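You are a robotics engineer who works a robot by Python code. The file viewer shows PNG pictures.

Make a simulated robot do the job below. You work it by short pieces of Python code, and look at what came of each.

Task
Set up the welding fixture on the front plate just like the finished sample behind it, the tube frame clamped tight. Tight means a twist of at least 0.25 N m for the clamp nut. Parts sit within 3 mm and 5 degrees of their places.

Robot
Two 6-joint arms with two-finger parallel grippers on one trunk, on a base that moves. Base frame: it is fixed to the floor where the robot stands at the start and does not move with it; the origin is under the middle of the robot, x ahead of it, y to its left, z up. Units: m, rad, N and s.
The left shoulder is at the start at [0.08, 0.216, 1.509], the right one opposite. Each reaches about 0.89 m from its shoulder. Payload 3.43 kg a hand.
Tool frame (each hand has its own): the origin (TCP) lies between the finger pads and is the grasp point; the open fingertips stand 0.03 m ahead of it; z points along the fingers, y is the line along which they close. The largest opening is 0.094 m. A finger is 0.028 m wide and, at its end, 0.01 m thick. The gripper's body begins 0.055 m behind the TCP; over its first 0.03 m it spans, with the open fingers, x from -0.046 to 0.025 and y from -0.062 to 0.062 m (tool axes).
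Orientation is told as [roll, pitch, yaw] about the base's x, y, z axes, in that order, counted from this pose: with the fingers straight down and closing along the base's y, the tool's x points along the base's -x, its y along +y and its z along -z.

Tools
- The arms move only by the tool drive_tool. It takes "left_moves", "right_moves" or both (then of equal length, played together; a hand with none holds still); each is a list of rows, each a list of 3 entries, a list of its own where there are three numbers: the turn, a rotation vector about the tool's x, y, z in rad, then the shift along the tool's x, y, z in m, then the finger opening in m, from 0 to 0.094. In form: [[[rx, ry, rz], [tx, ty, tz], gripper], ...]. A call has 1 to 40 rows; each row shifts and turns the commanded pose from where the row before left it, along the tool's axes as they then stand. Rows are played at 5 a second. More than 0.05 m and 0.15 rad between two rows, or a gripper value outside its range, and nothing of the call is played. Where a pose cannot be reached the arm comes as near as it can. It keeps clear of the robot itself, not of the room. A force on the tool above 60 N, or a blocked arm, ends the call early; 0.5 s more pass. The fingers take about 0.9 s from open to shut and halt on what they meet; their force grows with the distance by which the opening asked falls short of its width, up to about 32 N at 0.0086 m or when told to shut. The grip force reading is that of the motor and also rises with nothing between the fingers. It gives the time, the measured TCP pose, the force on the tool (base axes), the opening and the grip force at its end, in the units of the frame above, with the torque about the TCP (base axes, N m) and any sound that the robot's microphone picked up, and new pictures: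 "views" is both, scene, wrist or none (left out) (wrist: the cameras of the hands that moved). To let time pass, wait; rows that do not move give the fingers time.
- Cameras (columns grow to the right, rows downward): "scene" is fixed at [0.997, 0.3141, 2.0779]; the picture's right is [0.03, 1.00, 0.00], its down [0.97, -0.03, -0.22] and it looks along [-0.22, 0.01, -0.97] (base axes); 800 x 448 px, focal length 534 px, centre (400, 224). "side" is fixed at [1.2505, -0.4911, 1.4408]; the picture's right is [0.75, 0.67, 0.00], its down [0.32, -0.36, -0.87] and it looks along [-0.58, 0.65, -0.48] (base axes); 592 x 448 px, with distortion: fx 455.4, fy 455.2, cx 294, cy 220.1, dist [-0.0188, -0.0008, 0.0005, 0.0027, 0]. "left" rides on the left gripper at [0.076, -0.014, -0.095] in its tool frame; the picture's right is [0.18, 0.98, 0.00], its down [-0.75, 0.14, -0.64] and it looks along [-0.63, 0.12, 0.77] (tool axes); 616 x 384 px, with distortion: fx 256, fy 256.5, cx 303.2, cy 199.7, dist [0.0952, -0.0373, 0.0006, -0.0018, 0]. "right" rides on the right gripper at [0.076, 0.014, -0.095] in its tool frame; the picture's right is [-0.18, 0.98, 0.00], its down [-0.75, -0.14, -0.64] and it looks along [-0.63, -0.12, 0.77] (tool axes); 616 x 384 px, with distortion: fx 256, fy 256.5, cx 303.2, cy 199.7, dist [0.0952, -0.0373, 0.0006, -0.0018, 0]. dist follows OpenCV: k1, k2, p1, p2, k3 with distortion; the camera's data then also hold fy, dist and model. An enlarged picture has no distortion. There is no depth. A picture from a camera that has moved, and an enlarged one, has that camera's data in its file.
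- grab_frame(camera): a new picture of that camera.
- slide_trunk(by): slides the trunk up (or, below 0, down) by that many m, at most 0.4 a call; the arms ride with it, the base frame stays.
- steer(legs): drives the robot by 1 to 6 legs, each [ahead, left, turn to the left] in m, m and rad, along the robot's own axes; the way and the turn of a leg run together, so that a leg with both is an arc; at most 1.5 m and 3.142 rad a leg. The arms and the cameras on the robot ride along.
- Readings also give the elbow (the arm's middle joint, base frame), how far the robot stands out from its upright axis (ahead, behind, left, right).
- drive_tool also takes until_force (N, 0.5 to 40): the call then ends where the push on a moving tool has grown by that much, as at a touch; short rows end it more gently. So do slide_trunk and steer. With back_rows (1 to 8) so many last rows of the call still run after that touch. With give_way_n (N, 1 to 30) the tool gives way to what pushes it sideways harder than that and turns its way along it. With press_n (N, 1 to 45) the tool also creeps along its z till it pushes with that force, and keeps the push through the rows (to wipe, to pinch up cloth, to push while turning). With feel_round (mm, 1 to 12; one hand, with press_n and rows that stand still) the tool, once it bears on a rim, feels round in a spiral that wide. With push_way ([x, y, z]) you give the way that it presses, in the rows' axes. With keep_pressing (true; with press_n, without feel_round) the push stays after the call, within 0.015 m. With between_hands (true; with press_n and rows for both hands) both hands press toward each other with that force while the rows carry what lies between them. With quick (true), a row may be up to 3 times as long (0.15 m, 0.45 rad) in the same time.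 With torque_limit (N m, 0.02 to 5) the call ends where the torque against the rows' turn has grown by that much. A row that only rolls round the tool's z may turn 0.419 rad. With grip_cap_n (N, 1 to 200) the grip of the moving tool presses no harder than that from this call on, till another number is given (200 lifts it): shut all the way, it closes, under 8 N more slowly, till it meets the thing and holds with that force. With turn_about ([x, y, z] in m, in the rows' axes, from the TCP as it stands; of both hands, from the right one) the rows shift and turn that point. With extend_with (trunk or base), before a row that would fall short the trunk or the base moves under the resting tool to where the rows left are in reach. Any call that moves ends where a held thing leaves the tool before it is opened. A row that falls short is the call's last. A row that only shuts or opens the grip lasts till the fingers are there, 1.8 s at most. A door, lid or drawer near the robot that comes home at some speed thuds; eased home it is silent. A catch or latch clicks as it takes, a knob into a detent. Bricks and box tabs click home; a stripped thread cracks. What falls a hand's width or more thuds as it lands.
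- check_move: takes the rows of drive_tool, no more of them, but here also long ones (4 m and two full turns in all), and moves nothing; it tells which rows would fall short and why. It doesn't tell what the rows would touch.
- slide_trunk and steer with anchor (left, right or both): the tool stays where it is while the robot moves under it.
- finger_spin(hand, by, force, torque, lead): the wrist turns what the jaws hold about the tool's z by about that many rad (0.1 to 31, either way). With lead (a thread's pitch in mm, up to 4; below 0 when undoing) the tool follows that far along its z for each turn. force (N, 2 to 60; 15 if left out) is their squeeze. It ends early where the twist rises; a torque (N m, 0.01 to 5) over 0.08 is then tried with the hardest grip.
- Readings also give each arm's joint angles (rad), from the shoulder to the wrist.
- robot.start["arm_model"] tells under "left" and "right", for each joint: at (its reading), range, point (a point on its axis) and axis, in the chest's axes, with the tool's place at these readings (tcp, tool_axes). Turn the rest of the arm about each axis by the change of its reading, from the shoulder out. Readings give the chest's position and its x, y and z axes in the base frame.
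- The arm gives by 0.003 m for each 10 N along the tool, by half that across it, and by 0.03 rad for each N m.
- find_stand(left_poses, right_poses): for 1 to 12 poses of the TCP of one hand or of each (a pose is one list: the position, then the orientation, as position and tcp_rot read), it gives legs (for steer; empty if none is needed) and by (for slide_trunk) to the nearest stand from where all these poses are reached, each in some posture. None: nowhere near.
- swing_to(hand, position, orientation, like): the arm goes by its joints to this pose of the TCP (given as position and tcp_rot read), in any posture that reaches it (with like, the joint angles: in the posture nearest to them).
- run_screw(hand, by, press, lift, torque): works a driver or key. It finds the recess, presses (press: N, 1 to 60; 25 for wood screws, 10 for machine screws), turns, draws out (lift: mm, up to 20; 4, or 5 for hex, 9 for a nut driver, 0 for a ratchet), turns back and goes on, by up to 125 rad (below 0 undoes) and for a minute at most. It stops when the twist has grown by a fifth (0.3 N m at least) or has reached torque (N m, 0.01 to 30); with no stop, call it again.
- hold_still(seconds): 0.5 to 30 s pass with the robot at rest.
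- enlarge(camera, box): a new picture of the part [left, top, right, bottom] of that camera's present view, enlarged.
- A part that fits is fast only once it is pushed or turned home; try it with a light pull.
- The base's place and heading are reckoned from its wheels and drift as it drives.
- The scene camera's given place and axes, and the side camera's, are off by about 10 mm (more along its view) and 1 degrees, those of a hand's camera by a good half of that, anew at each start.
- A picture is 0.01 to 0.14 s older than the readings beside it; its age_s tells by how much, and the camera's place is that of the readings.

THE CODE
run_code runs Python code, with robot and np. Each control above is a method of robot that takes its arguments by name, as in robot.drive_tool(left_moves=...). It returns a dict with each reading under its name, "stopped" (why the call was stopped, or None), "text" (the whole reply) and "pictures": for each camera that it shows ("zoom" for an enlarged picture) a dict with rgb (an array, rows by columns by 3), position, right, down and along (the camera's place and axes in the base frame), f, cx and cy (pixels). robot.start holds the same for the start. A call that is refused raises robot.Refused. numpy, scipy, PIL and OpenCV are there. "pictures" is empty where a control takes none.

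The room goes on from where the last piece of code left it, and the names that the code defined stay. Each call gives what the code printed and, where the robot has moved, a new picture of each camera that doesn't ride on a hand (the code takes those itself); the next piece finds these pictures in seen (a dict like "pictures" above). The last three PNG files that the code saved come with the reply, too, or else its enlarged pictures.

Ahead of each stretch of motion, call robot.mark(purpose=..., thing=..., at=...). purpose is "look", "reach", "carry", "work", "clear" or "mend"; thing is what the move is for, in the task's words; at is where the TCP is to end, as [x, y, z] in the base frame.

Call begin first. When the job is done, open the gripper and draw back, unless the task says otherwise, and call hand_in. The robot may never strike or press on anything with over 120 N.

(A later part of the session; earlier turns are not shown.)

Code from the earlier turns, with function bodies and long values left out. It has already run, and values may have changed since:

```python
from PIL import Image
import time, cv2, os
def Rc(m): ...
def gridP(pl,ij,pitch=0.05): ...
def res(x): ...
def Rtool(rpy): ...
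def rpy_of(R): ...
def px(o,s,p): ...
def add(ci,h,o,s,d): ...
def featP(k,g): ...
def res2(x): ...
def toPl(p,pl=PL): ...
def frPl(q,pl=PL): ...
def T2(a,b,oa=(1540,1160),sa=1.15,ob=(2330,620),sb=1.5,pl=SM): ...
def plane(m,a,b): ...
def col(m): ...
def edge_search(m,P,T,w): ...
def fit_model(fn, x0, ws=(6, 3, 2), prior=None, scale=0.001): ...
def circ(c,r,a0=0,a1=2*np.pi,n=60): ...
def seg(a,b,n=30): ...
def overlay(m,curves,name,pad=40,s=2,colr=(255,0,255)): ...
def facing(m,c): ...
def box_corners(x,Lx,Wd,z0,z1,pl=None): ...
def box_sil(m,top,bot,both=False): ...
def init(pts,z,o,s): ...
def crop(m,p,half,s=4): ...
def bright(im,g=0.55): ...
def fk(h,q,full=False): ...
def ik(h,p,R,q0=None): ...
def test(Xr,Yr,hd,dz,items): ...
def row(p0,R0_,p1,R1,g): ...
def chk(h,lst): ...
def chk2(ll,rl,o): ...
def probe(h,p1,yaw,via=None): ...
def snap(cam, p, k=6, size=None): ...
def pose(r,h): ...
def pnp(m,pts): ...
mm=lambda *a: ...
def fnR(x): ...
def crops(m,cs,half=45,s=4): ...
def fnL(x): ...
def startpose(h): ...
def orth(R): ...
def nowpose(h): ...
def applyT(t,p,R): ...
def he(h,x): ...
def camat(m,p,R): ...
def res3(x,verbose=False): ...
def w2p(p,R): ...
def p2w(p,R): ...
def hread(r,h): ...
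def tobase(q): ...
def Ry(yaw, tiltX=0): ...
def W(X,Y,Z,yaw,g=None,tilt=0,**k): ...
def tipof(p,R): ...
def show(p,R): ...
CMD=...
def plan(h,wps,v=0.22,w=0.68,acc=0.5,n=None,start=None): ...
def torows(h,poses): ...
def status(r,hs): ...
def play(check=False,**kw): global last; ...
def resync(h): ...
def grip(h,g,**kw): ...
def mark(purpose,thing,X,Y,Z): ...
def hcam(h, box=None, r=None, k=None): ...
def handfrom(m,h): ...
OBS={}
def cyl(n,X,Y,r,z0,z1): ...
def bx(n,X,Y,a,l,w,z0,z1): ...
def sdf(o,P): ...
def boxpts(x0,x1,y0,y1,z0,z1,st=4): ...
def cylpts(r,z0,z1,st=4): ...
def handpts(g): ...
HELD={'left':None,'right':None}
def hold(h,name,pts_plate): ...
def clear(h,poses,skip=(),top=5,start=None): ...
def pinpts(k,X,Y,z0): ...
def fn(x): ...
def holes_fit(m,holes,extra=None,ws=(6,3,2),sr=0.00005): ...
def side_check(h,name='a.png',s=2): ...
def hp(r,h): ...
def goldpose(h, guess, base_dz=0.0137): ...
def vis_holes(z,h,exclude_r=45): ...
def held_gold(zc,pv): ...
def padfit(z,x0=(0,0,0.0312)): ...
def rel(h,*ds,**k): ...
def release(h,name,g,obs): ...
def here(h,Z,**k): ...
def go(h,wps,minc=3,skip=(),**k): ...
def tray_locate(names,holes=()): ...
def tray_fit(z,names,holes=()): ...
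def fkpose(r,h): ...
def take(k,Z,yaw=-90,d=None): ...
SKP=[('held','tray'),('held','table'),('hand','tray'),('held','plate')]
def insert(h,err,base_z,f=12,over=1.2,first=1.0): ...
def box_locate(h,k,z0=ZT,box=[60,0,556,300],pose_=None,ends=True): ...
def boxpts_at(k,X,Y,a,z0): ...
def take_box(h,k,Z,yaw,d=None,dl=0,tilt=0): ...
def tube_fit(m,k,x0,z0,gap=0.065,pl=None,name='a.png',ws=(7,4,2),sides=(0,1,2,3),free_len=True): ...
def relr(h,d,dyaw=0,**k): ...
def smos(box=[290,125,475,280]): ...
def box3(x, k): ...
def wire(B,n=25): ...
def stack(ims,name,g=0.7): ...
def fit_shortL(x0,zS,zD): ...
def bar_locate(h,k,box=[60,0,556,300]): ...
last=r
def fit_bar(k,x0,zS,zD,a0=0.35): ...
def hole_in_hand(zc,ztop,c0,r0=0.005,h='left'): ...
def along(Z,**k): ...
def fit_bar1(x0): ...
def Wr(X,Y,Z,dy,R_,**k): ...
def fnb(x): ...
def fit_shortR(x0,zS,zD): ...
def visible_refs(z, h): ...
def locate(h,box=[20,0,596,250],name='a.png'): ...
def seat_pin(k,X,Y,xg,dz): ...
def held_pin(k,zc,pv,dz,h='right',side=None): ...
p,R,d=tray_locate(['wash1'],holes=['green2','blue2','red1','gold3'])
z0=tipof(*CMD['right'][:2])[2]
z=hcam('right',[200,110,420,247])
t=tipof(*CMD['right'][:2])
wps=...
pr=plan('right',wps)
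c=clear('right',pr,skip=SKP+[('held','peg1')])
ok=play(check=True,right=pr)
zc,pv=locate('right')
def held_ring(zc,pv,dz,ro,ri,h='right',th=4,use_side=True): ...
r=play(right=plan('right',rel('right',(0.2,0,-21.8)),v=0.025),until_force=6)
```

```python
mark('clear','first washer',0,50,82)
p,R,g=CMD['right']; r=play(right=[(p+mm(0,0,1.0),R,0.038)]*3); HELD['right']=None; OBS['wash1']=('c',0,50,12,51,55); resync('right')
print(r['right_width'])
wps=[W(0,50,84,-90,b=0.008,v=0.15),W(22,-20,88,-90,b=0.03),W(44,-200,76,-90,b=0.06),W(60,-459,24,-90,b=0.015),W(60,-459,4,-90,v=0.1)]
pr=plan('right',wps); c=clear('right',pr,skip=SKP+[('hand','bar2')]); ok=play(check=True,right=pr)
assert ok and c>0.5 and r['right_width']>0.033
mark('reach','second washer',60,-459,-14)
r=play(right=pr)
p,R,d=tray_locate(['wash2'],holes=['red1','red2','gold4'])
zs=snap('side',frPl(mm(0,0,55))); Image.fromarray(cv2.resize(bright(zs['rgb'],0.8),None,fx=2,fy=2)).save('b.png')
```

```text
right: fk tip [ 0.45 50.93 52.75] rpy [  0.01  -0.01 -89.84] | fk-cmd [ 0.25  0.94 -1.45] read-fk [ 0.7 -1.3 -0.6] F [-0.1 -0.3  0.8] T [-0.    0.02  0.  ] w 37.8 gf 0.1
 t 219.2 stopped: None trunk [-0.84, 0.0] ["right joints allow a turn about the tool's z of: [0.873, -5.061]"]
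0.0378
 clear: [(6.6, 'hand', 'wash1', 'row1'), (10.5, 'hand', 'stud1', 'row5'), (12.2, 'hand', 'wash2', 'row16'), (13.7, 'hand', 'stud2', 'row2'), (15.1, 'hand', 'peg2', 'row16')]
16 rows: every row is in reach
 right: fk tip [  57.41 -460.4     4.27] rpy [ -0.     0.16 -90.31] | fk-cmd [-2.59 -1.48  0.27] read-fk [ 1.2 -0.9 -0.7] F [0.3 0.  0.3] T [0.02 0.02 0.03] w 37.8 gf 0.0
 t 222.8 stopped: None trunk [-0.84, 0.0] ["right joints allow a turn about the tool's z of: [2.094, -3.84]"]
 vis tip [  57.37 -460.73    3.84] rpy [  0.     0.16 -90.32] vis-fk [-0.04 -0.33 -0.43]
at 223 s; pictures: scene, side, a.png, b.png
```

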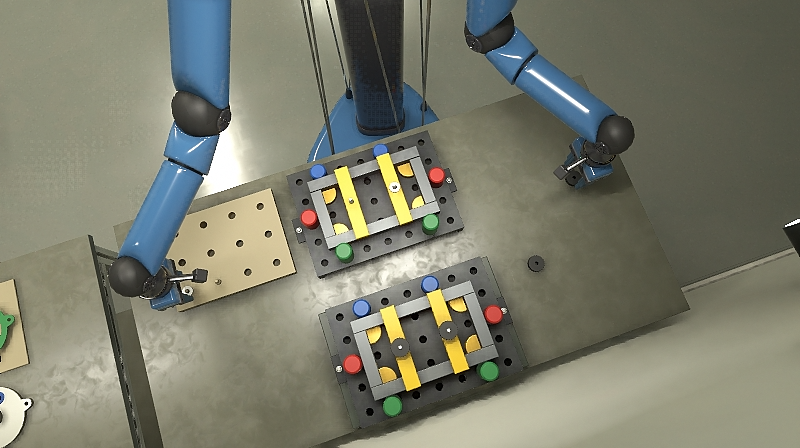

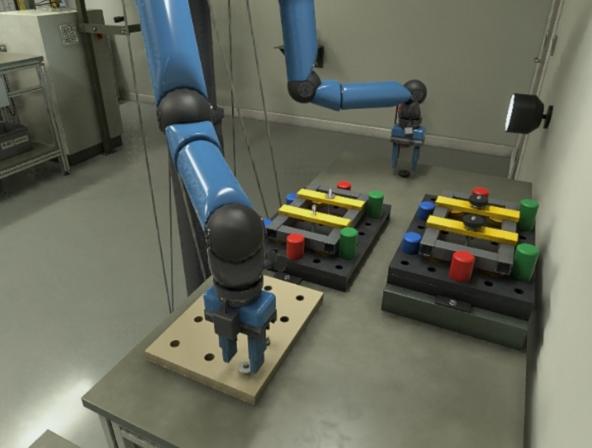

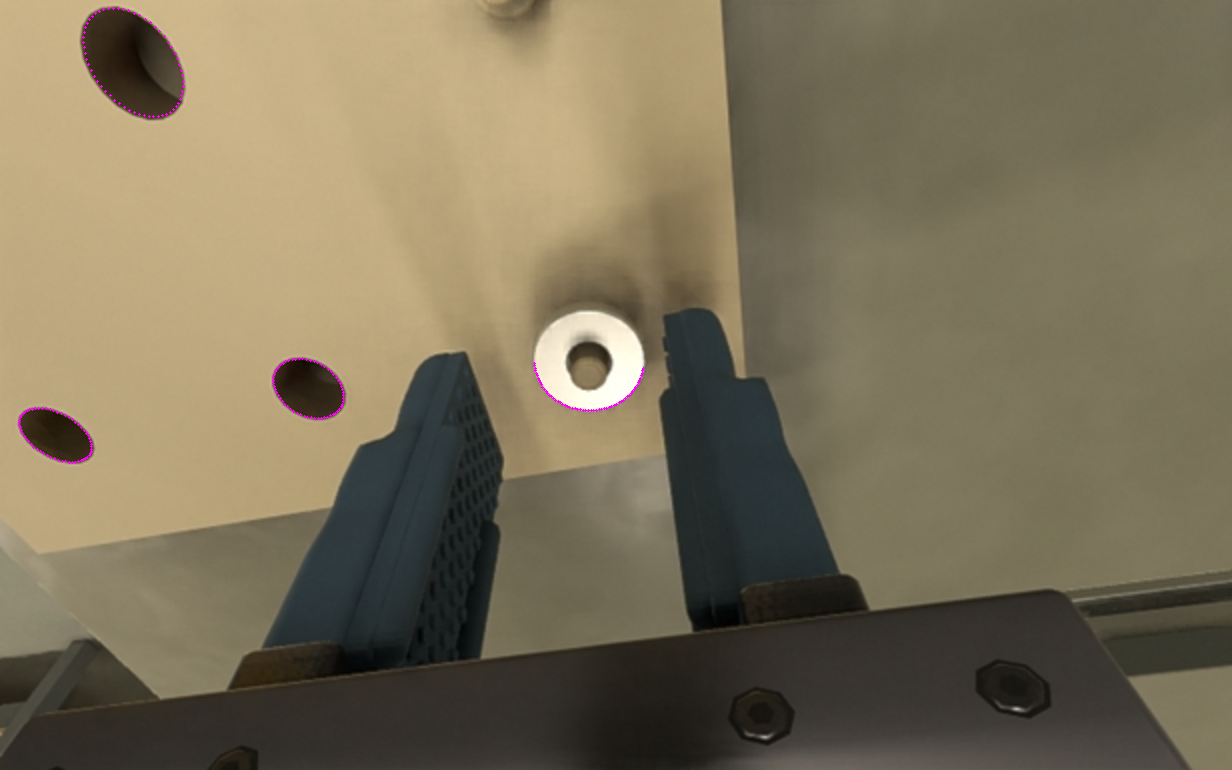

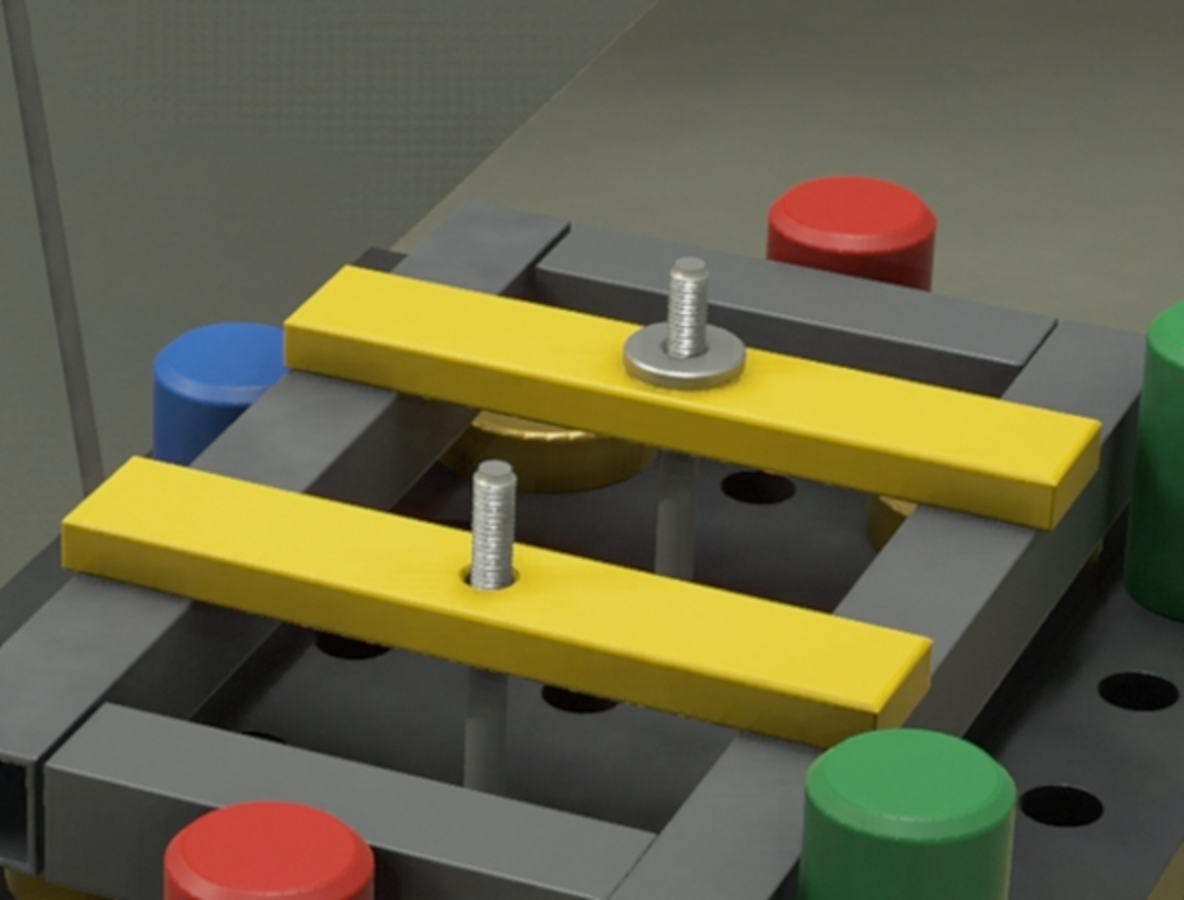

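```python
resync('right'); CMD['right'][0]=CMD['right'][0]+d/1000*0.7
z0=tipof(*CMD['right'][:2])[2]
r=play(right=plan('right',[W(59.6,-459.4,z0-4,-90,b=0.003),W(59.6,-459.4,-13.5,-90)],v=0.06)); assert not r['stopped']
t=tipof(*hp(last,'right')); print(t)
assert -16.5<t[2]<-11.5 and abs(t[0]-60.0)<2
r=grip('right',0); assert r['right_grasp_force']>25 and 0.021<r['right_width']<0.025
t=tipof(*hp(last,'right')); print(t)
hold('right','wash2',cylpts(12,-10,-6)+[60,-459.2,0])
t=tipof(*CMD['right'][:2])
wps=[W(t[0],t[1],t[2]+19,-90,b=0.003,v=0.06),W(52,-400,40,-90,b=0.03),W(25,-220,82,-90,b=0.05),W(0,-50,87,-90,b=0.01),W(0,-50,75,-90,v=0.06)]
pr=plan('right',wps); c=clear('right',pr,skip=SKP+[('held','peg2')]); ok=play(check=True,right=pr); assert ok and c>2
mark('carry','second washer',0,-50,52.5)
r=play(right=pr); print(r['right_width'])
zc,pv=locate('right')
xw=held_ring(zc,pv,8.5,0.012,0.005)
```

```text
right: fk tip [  59.48 -459.54  -13.53] rpy [ -0.09  -0.45 -89.89] | fk-cmd [-0.07  0.1  -0.03] read-fk [ 0.5 -0.  -1.3] F [ 0.6 -0.1 -0.5] T [ 0.    0.   -0.01] w 37.8 gf 0.1
 t 223.8 stopped: None trunk [-0.84, 0.0] ["right joints allow a turn about the tool's z of: [2.094, -3.84]"]
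[  59.4845 -459.5378  -13.5295]
 right: fk tip [  60.44 -459.01  -13.94] rpy [ -0.05  -0.49 -89.78] | fk-cmd [ 0.87  0.64 -0.44] read-fk [-0.1 -0.8 -1.4] F [-0.2 -0.1 -0.9] T [ 0.01 -0.01 -0.03] w 23.2 gf 32.0
 t 224.5 stopped: None trunk [-0.84, 0.0] ["right joints allow a turn about the tool's z of: [2.094, -3.84]"]
[  60.4433 -459.0126  -13.9353]
 clear: [(4.6, 'held', 'stud1', 'row14'), (7.1, 'hand', 'peg2', 'row2'), (7.6, 'hand', 'stud1', 'row14'), (24.0, 'hand', 'bar1', 'row14'), (27.8, 'held', 'bar1', 'row14')]
14 rows: every row is in reach
 right: fk tip [ -0.19 -49.58  74.65] rpy [ -0.09  -0.42 -89.86] | fk-cmd [-0.14  0.64 -0.36] read-fk [-1.2 -0.8 -1.1] F [-0.6 -0.7  0.5] T [ 0.04 -0.   -0.03] w 23.2 gf 31.9
 t 227.7 stopped: None trunk [-0.84, 0.0] ["right joints allow a turn about the tool's z of: [1.222, -4.712]"]
0.0232
 vis 12 refs tip [ -1.22 -50.51  73.79] rpy [ -0.08  -0.42 -89.86] vis-fk [-1.03 -0.93 -0.86]
 ring top [ -1.1685 -50.1329  83.1062   5.1233] 0.24409835312685174 from tip [0.0504 0.3763 9.3194]
at 228 s; pictures: scene, side, a.png, b.png
```

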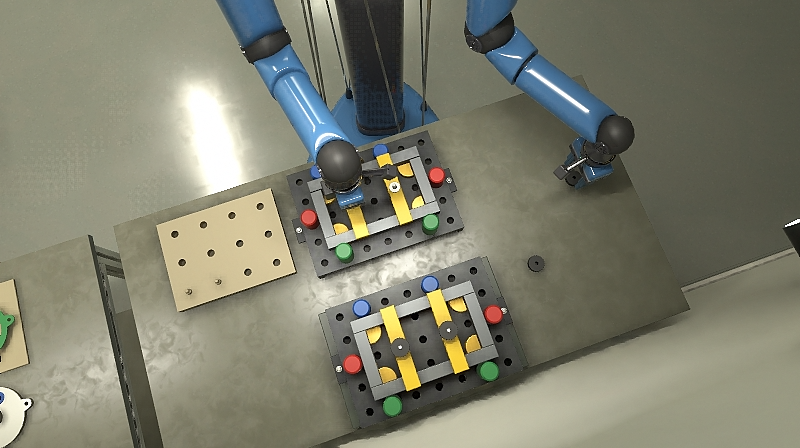

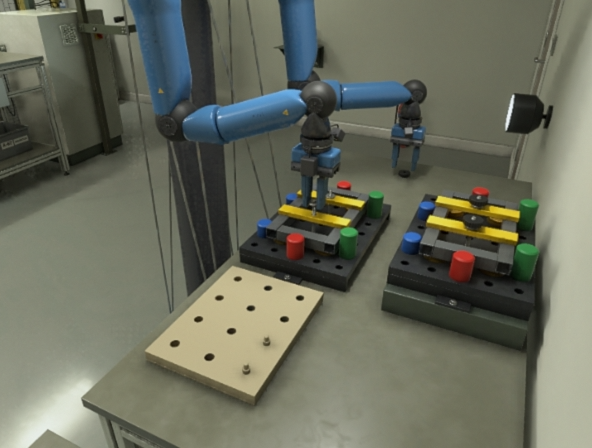

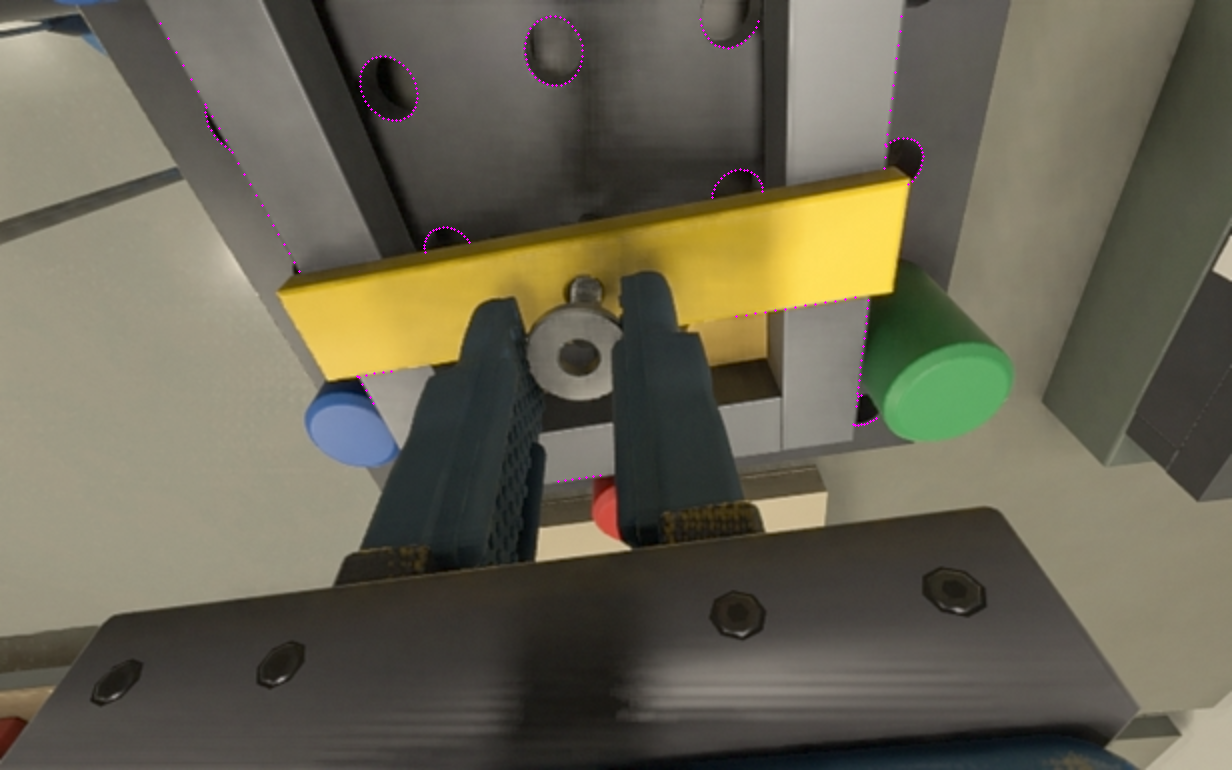

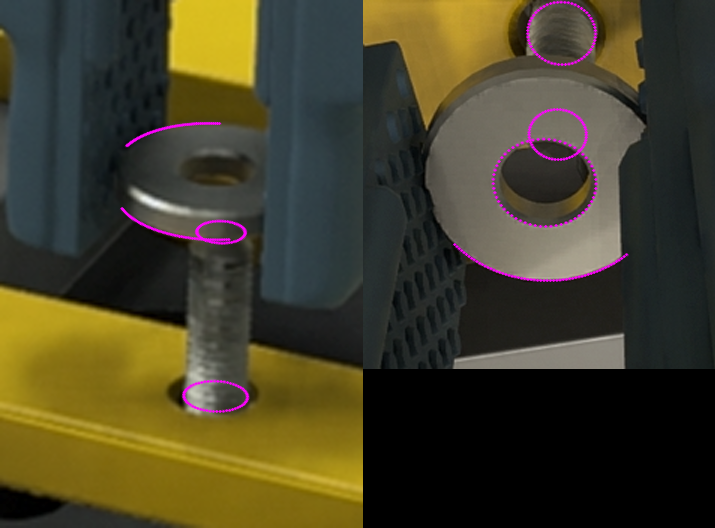

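```python
r=play(right=plan('right',[*rel('right',(1.0,0.1,-2),b=0,v=0.012),*rel('right',(1.0,0.1,-20.8))],v=0.025),until_force=6)
if r['stopped']: resync('right')
print(tipof(*hp(last,'right')))
side_check('right','b.png')
z=hcam('left',[160,80,460,267]); Image.fromarray(cv2.resize(bright(z['rgb'],0.7),None,fx=2,fy=2)).save('a.png')
side_check('left','c.png')
```

```text
right: fk tip [  0.52 -49.47  52.49] rpy [ -0.2   -0.45 -89.83] | fk-cmd [-0.38  0.66 -1.72] read-fk [ 0.1 -0.9 -0.6] F [0.6 0.6 0.5] T [ 0.   -0.03  0.  ] w 23.2 gf 32.0
 t 229.1 stopped: None trunk [-0.84, 0.0] ["right joints allow a turn about the tool's z of: [1.222, -4.712]"]
[  0.5171 -49.4743  52.4853]
px per mm 5.3727838266356445
px per mm 3.6950361348187326
at 229 s; pictures: scene, side, b.png, a.png, c.png
```

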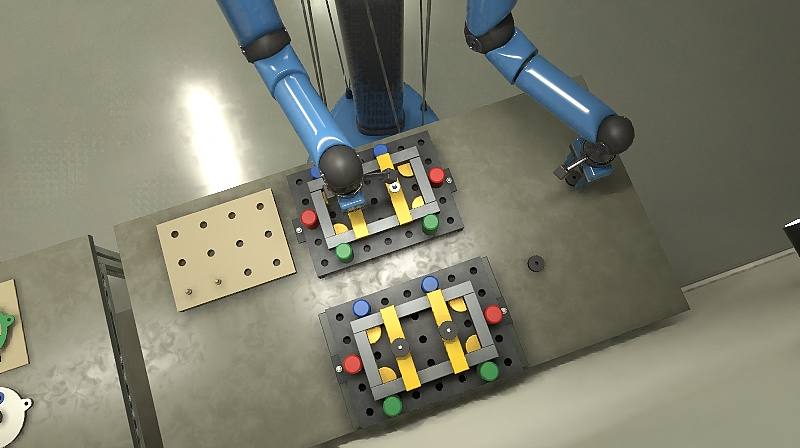

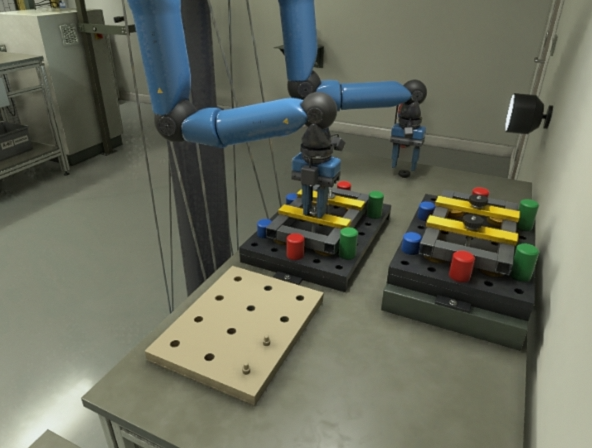

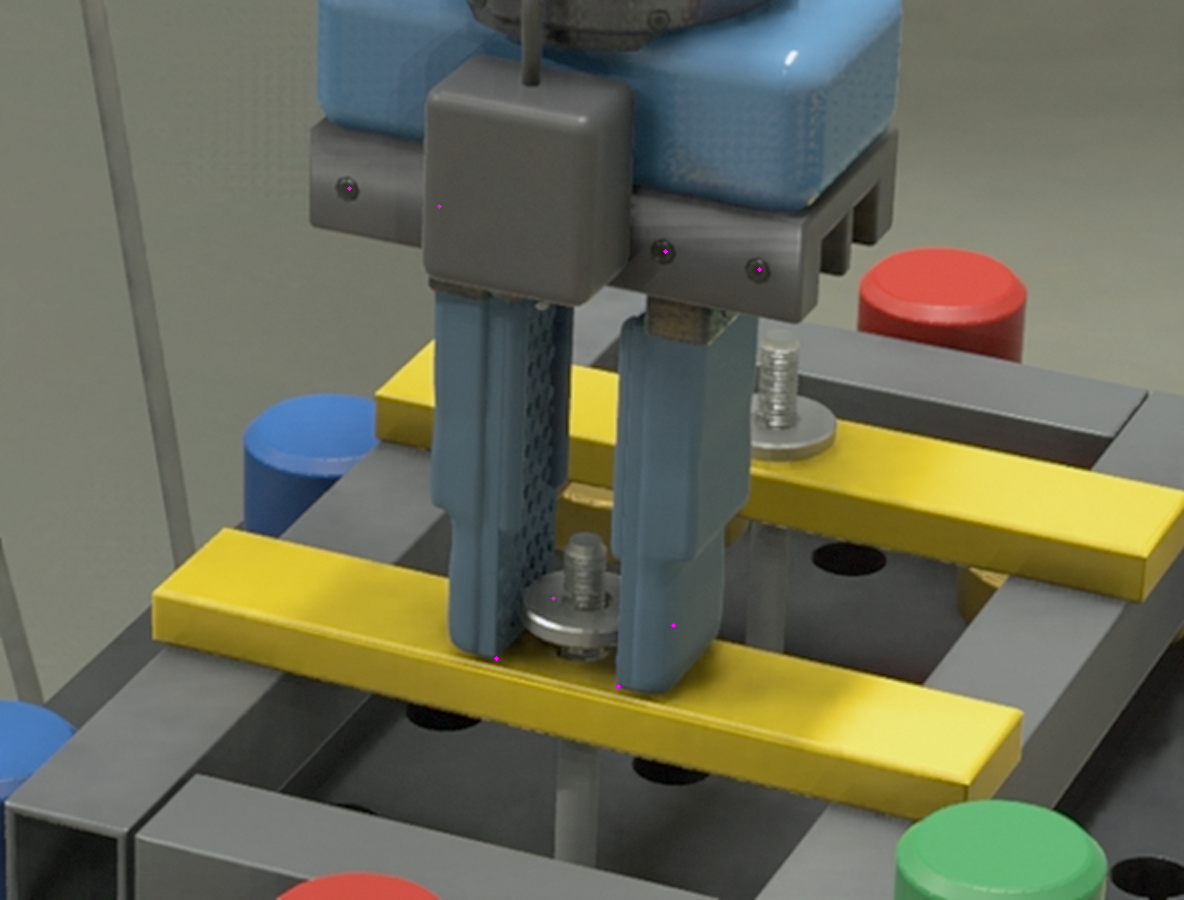

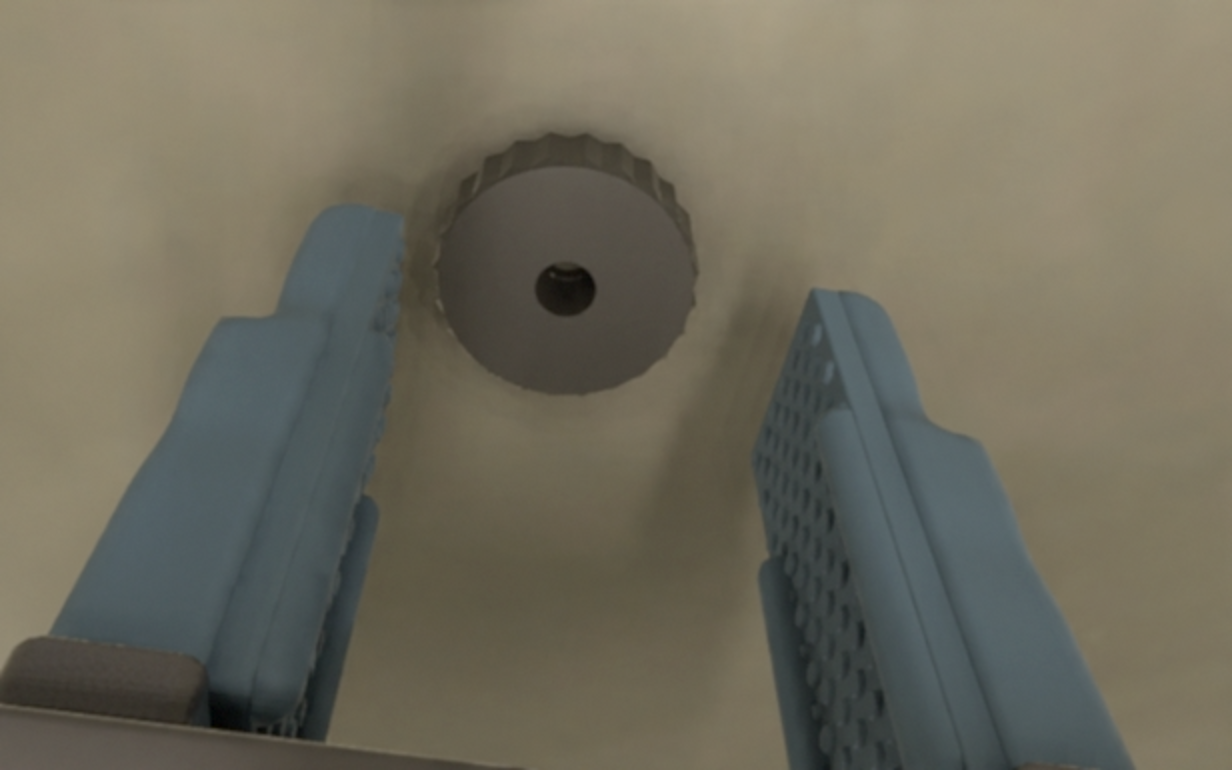

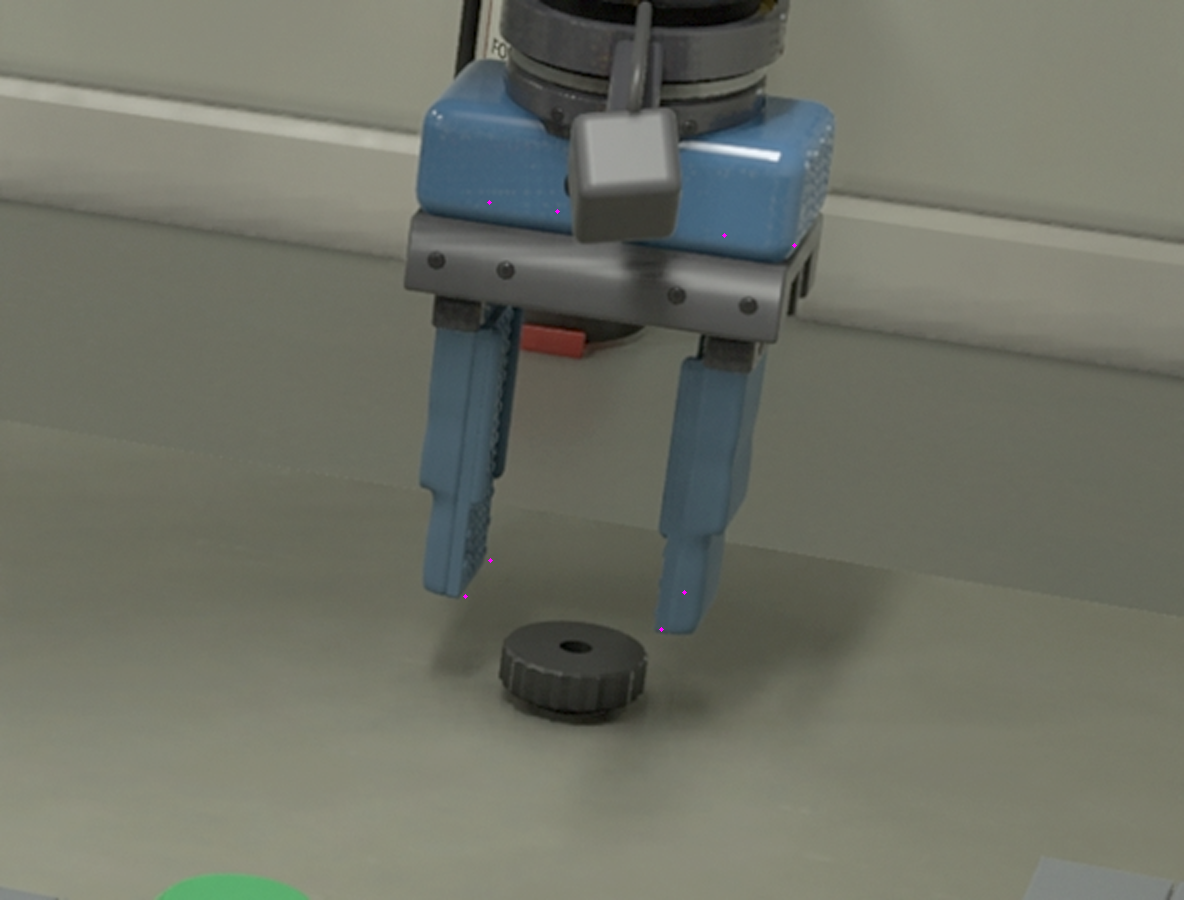

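```python
def nut_fit(c0,h='left',zc=None,free_z=False,name='a.png',side=True):
    z2=hcam(h,[200,90,420,227])
    if zc is not None: z2=camat(z2,zc['position'],Rc(zc))
    def fn(x):
        c=frPl([x[0],x[1],c0[2]/1000]); aH=facing(z2,c)
        return [(z2,*circ(c,x[2],n=60)),(z2,*circ(c,x[3],aH-0.9,aH+0.9)),(z2,*circ(c,x[3],aH+2.2,aH+4.1))]
    x,e,n=fit_model(fn,[c0[0]/1000,c0[1]/1000,0.0042,0.018],ws=(14,7,3)); print(' nut by hand cam',x*1000,e)
    overlay(z2,[P for m,P,T in fn(x)],name,pad=60,s=2)
    p,R=hp(last,h) if zc is None else handfrom(zc,h)
    print(' in tool frame',R.T@(np.r_[x[:2],c0[2]/1000]-p)*1000)
    return x*1000
xn=nut_fit([93.2,467.6,-25])
zs=snap('side',frPl(mm(93,467,-25)))
def fn(x):
    c=frPl([x[0],x[1],x[2]]); a=facing(zs,c); return [(zs,*circ(c,0.018,a+1.7,a+4.6)),(zs,*circ(c,0.0042,n=40))]
overlay(zs,[P for m,P,T in fn(np.r_[xn[:2],-25]/1000)],'b.png',pad=60,s=4)
print(last['text'])
print(robot.start['arm_model']['left'])
```

```text
nut by hand cam [ 94.6582 468.517    4.3078  18.0795] 0.03535667461471441
 in tool frame [-0.5686 -3.7285 44.6256]
clock: 229.1
left_position: [0.6189, 0.7394, 0.919]
left_tcp_rot: [-0.003, -0.004, 1.865]
left_force: [0.1, 0.1, -0.2]
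left_wrist_torque: [-0.01, 0.03, 0.02]
left_width: 0.05
left_grasp_force: 0.0
left_joint angles: [0.742, -0.031, 0.0, 1.651, -0.002, -1.614, 1.084]
left_elbow: [0.3922, 0.515, 1.1449]
right_position: [0.6808, 0.2196, 0.9815]
right_tcp_rot: [-0.003, -0.008, -1.277]
right_force: [0.4, 0.7, 0.5]
right_wrist_torque: [0.01, -0.03, 0.0]
right_width: 0.0232
right_grasp_force: 32.0
right_joint angles: [-0.452, -0.066, 0.0, 1.885, -0.007, -1.824, 1.766]
right_elbow: [0.3988, 0.0729, 1.1456]
right joints allow a turn about the tool's z of: [1.222, -4.712]
trunk travel left (down, up): [-0.84, 0.0]
robot x, y, heading: [0.3031, 0.2816, 0.037]
stands out: [0.43, 0.371, 0.503, 0.359]
chest position: [0.3023, 0.2789, 1.5084]
chest axes: [[0.9993, 0.0369, -0.0002], [-0.0369, 0.9993, 0.0], [0.0002, 0.0, 1.0]]
{'at': [0.02461, 0.6147, 0.0, 1.38387, 0.0, -1.99858, -0.02443], 'range': [[-1.8675, 1.8675], [-1.15192, 2.16421], [0.0, 0.0], [0.03491, 2.56563], [-2.86234, 2.86234], [-2.00713, 2.00713], [-3.00197, 3.00197]], 'point': [[0.0796, 0.2156, 0.1021], [0.0796, 0.2156, 0.0002], [0.1423, 0.2172, -0.0886], [0.3189, 0.2215, -0.2744], [0.4267, 0.2242, -0.2659], [0.623, 0.229, -0.1763], [0.6231, 0.229, -0.2463]], 'axis': [[-0.0003, 0.0, 1.0], [0.0245, -0.9997, 0.0], [0.0, 0.0, 0.0], [0.0245, -0.9997, 0.0], [-0.9095, -0.0223, -0.4152], [0.0246, -0.9997, 0.0], [-0.0003, 0.0, 1.0]], 'slides': [False, False, False, False, False, False, False], 'tcp': [0.6231, 0.229, -0.3813], 'tool_axes': [[-1.0, 0.0, -0.0003], [0.0, 1.0, 0.0], [0.0003, 0.0, -1.0]]}
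at 229 s; pictures: a.png, b.png
```

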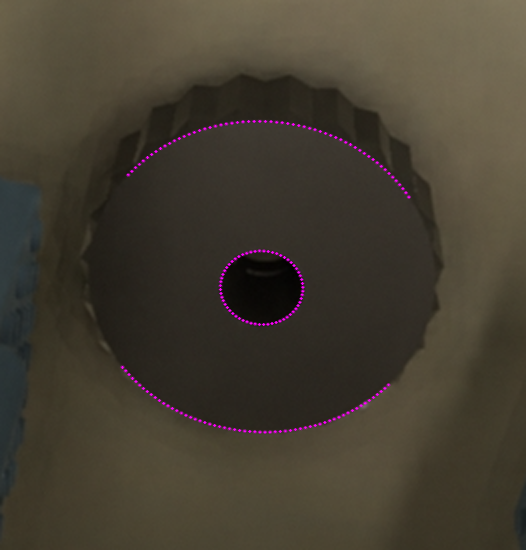

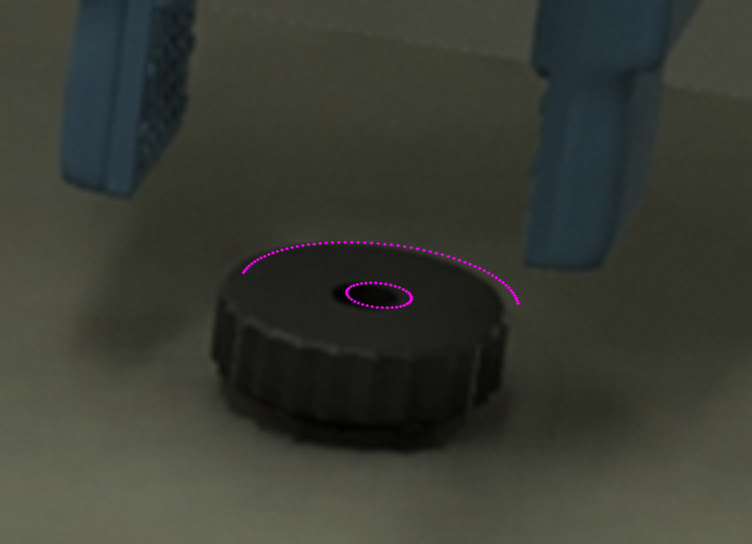

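```python
mark('clear','second washer',10,-420,80)
p,R,g=CMD['right']; r=play(right=[(p+mm(0,0,0.8),R,0.040)]*3); HELD['right']=None; OBS['wash2']=('c',0,-50,12,51,55); resync('right'); resync('left')
assert r['right_width']>0.035
wps=[W(0.5,-50,88,-90,b=0.012,v=0.15),W(10,-420,82,-90)]
pr=plan('right',wps); c=clear('right',pr,skip=SKP+[('hand','bar1')])
t=tipof(*CMD['left'][:2]); print(t)
pl=plan('left',[W(xn[0]-0.4,xn[1],-20,90,b=0.004),W(xn[0]-0.4,xn[1],-36.5,90)],v=0.04)
pl=[tuple(CMD['left'])]*(len(pr)-len(pl))+pl
ok=play(check=True,right=pr,left=pl); assert ok and c>2
mark('reach','first clamp nut',xn[0],xn[1],-37)
r=play(right=pr,left=pl)
xn2=nut_fit([xn[0],xn[1],-25])
side_check('left','c.png')
```

```text
right: fk tip [  0.98 -49.38  53.45] rpy [ -0.14  -0.44 -89.83] | fk-cmd [ 0.05  0.75 -1.55] read-fk [-0.8 -0.5 -1.1] F [-0.2  0.6 -0.1] T [-0.04  0.01  0.  ] w 40.0 gf 0.1
 t 230.3 stopped: None trunk [-0.84, 0.0] ["right joints allow a turn about the tool's z of: [1.222, -4.712]"]
 clear: [(7.1, 'hand', 'wash2', 'row1'), (15.0, 'hand', 'stud1', 'row1'), (28.8, 'hand', 'tubeB', 'row1'), (30.6, 'hand', 'tubeA', 'row1'), (40.0, 'hand', 'red1', 'row5')]
[ 90.8637 467.8706 -10.3947]
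12 rows: every row is in reach
 left: fk tip [ 94.37 467.87 -37.05] rpy [-0.05  0.31 90.18] | fk-cmd [ 0.09 -0.48 -0.55] read-fk [-0.3 -1.5 -1.2] F [-0.4  0.2 -0.5] T [-0.01  0.    0.  ] w 50.0 gf 0.1
 right: fk tip [   9.21 -420.52   80.89] rpy [  0.01  -0.   -89.84] | fk-cmd [-0.79 -0.52 -1.11] read-fk [ 0.7 -0.9 -2.1] F [-0.7 -0.4 -0.5] T [ 0.02  0.02 -0.02] w 40.0 gf 0.1
 t 233.3 stopped: None trunk [-0.84, 0.0] ["left joints allow a turn about the tool's z of: [4.014, -1.92]", "right joints allow a turn about the tool's z of: [2.094, -3.84]"]
 nut by hand cam [ 93.9933 467.9599   4.3065  18.027 ] 0.02534807873035144
 in tool frame [-0.0213  0.3698 17.9474]
px per mm 3.675164424938196
at 233 s; pictures: scene, side, a.png, c.png
```

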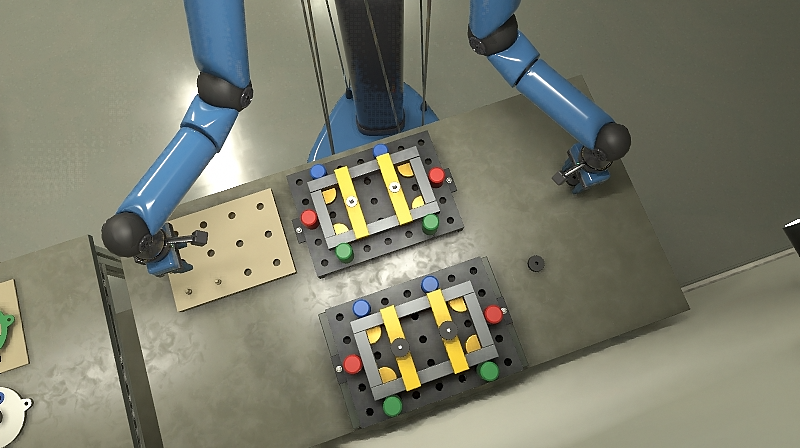

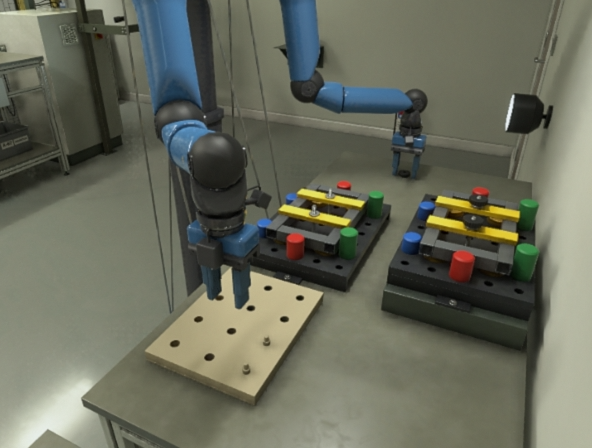

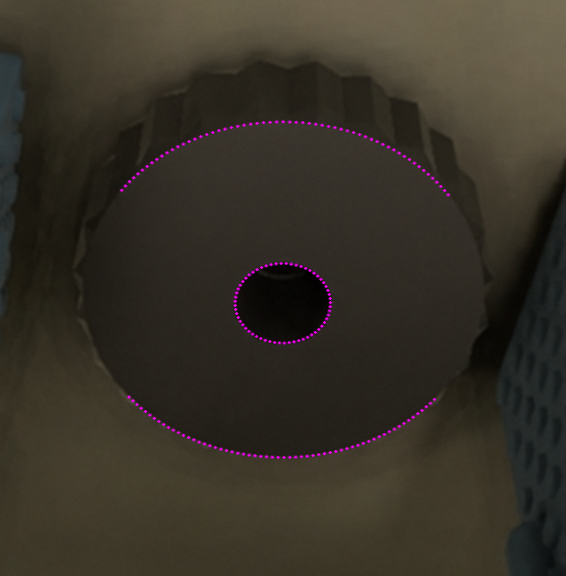

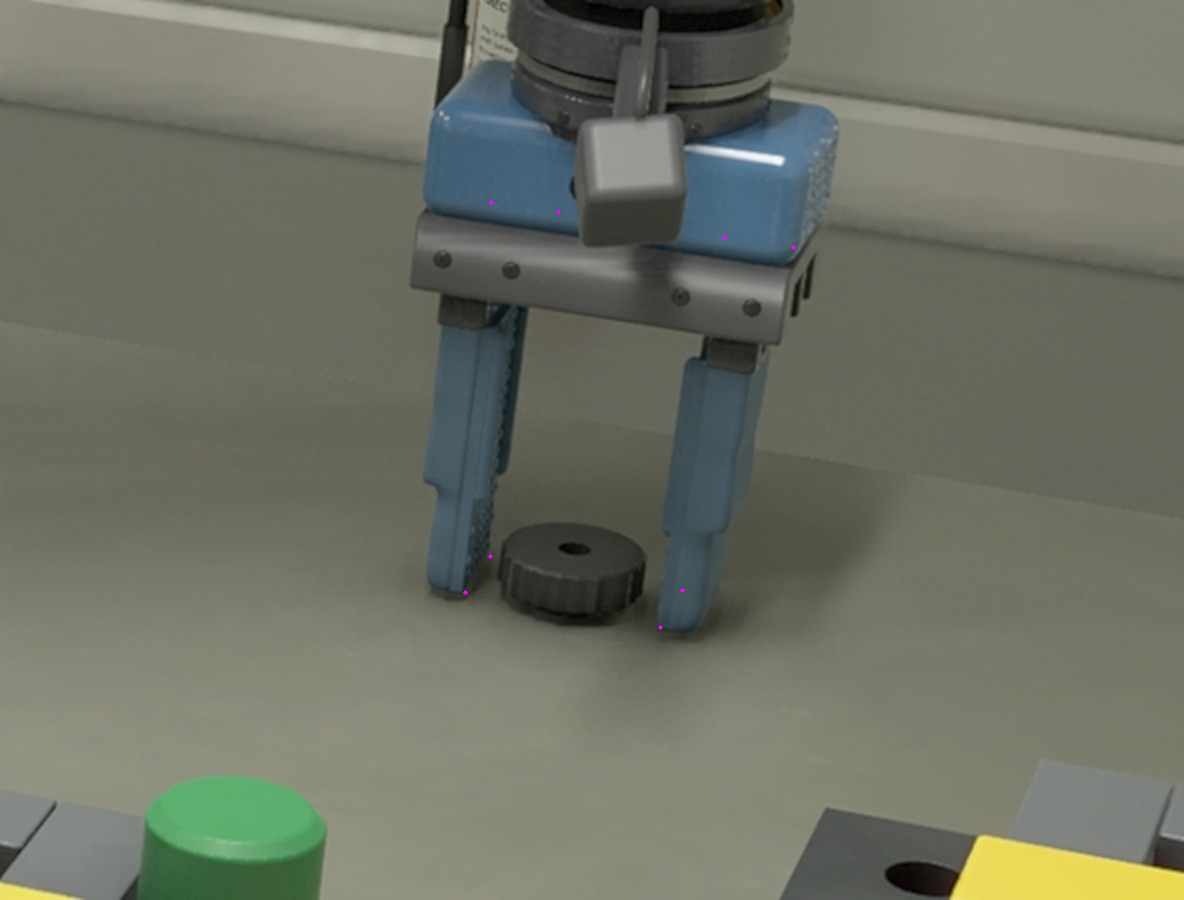

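```python
r=grip('left',0); assert r['left_grasp_force']>25 and 0.033<r['left_width']<0.040
t=tipof(*hp(last,'left')); xn2=nut_fit([t[0],t[1],-25])
hold('left','nutA',np.vstack([cylpts(19,-36,-25),cylpts(12,-40,-36)])+[t[0],t[1],0])
t=tipof(*CMD['left'][:2])
wps=[W(t[0],t[1],t[2]+25,90,b=0.015,v=0.12),W(66,290,72,90,b=0.05),W(40,120,95,90,b=0.05),W(0,-50,95,90,b=0.01),W(0,-50,82.5,90,v=0.06)]
pl=plan('left',wps); c=clear('left',pl,skip=SKP+[('hand','table')]); ok=play(check=True,left=pl); assert ok and c>2
mark('carry','first clamp nut',0,-50,77)
r=play(left=pl); print(r['left_width'])
zc,pv=locate('left')
side_check('left','c.png')
```

```text
left: fk tip [ 93.96 467.65 -37.05] rpy [ 0.05  0.36 90.29] | fk-cmd [-0.27 -0.67 -0.55] read-fk [-0.1 -1.6 -0.8] F [ 0.1 -0.1  3.1] T [-0.04  0.02 -0.02] w 36.7 gf 31.8
 t 235.1 stopped: None trunk [-0.84, 0.0] ["left joints allow a turn about the tool's z of: [4.014, -1.92]"]
 nut by hand cam [ 93.9986 467.624    4.303   17.9825] 0.23663711429738032
 in tool frame [ 0.106  -0.0282 17.9496]
 clear: [(5.2, 'held', 'stud1', 'row16'), (16.5, 'hand', 'stud1', 'row16'), (19.2, 'held', 'stud2', 'row12'), (20.6, 'hand', 'stud2', 'row12'), (24.5, 'held', 'wash2', 'row16')]
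16 rows: every row is in reach
 left: fk tip [  1.76 -51.06  82.76] rpy [-0.02  0.33 90.35] | fk-cmd [ 1.74 -0.88  0.26] read-fk [-1.4 -1.4 -0.6] F [ 0.   0.5 -0.8] T [ 0.01  0.01 -0.01] w 36.7 gf 31.5
 t 238.8 stopped: None trunk [-0.84, 0.0] ["left joints allow a turn about the tool's z of: [5.585, -0.349]"]
0.0367
 vis 12 refs tip [  0.66 -51.15  82.38] rpy [-0.03  0.34 90.35] vis-fk [-1.1  -0.09 -0.38]
px per mm 5.449037795514991
at 239 s; pictures: scene, side, a.png, c.png
```

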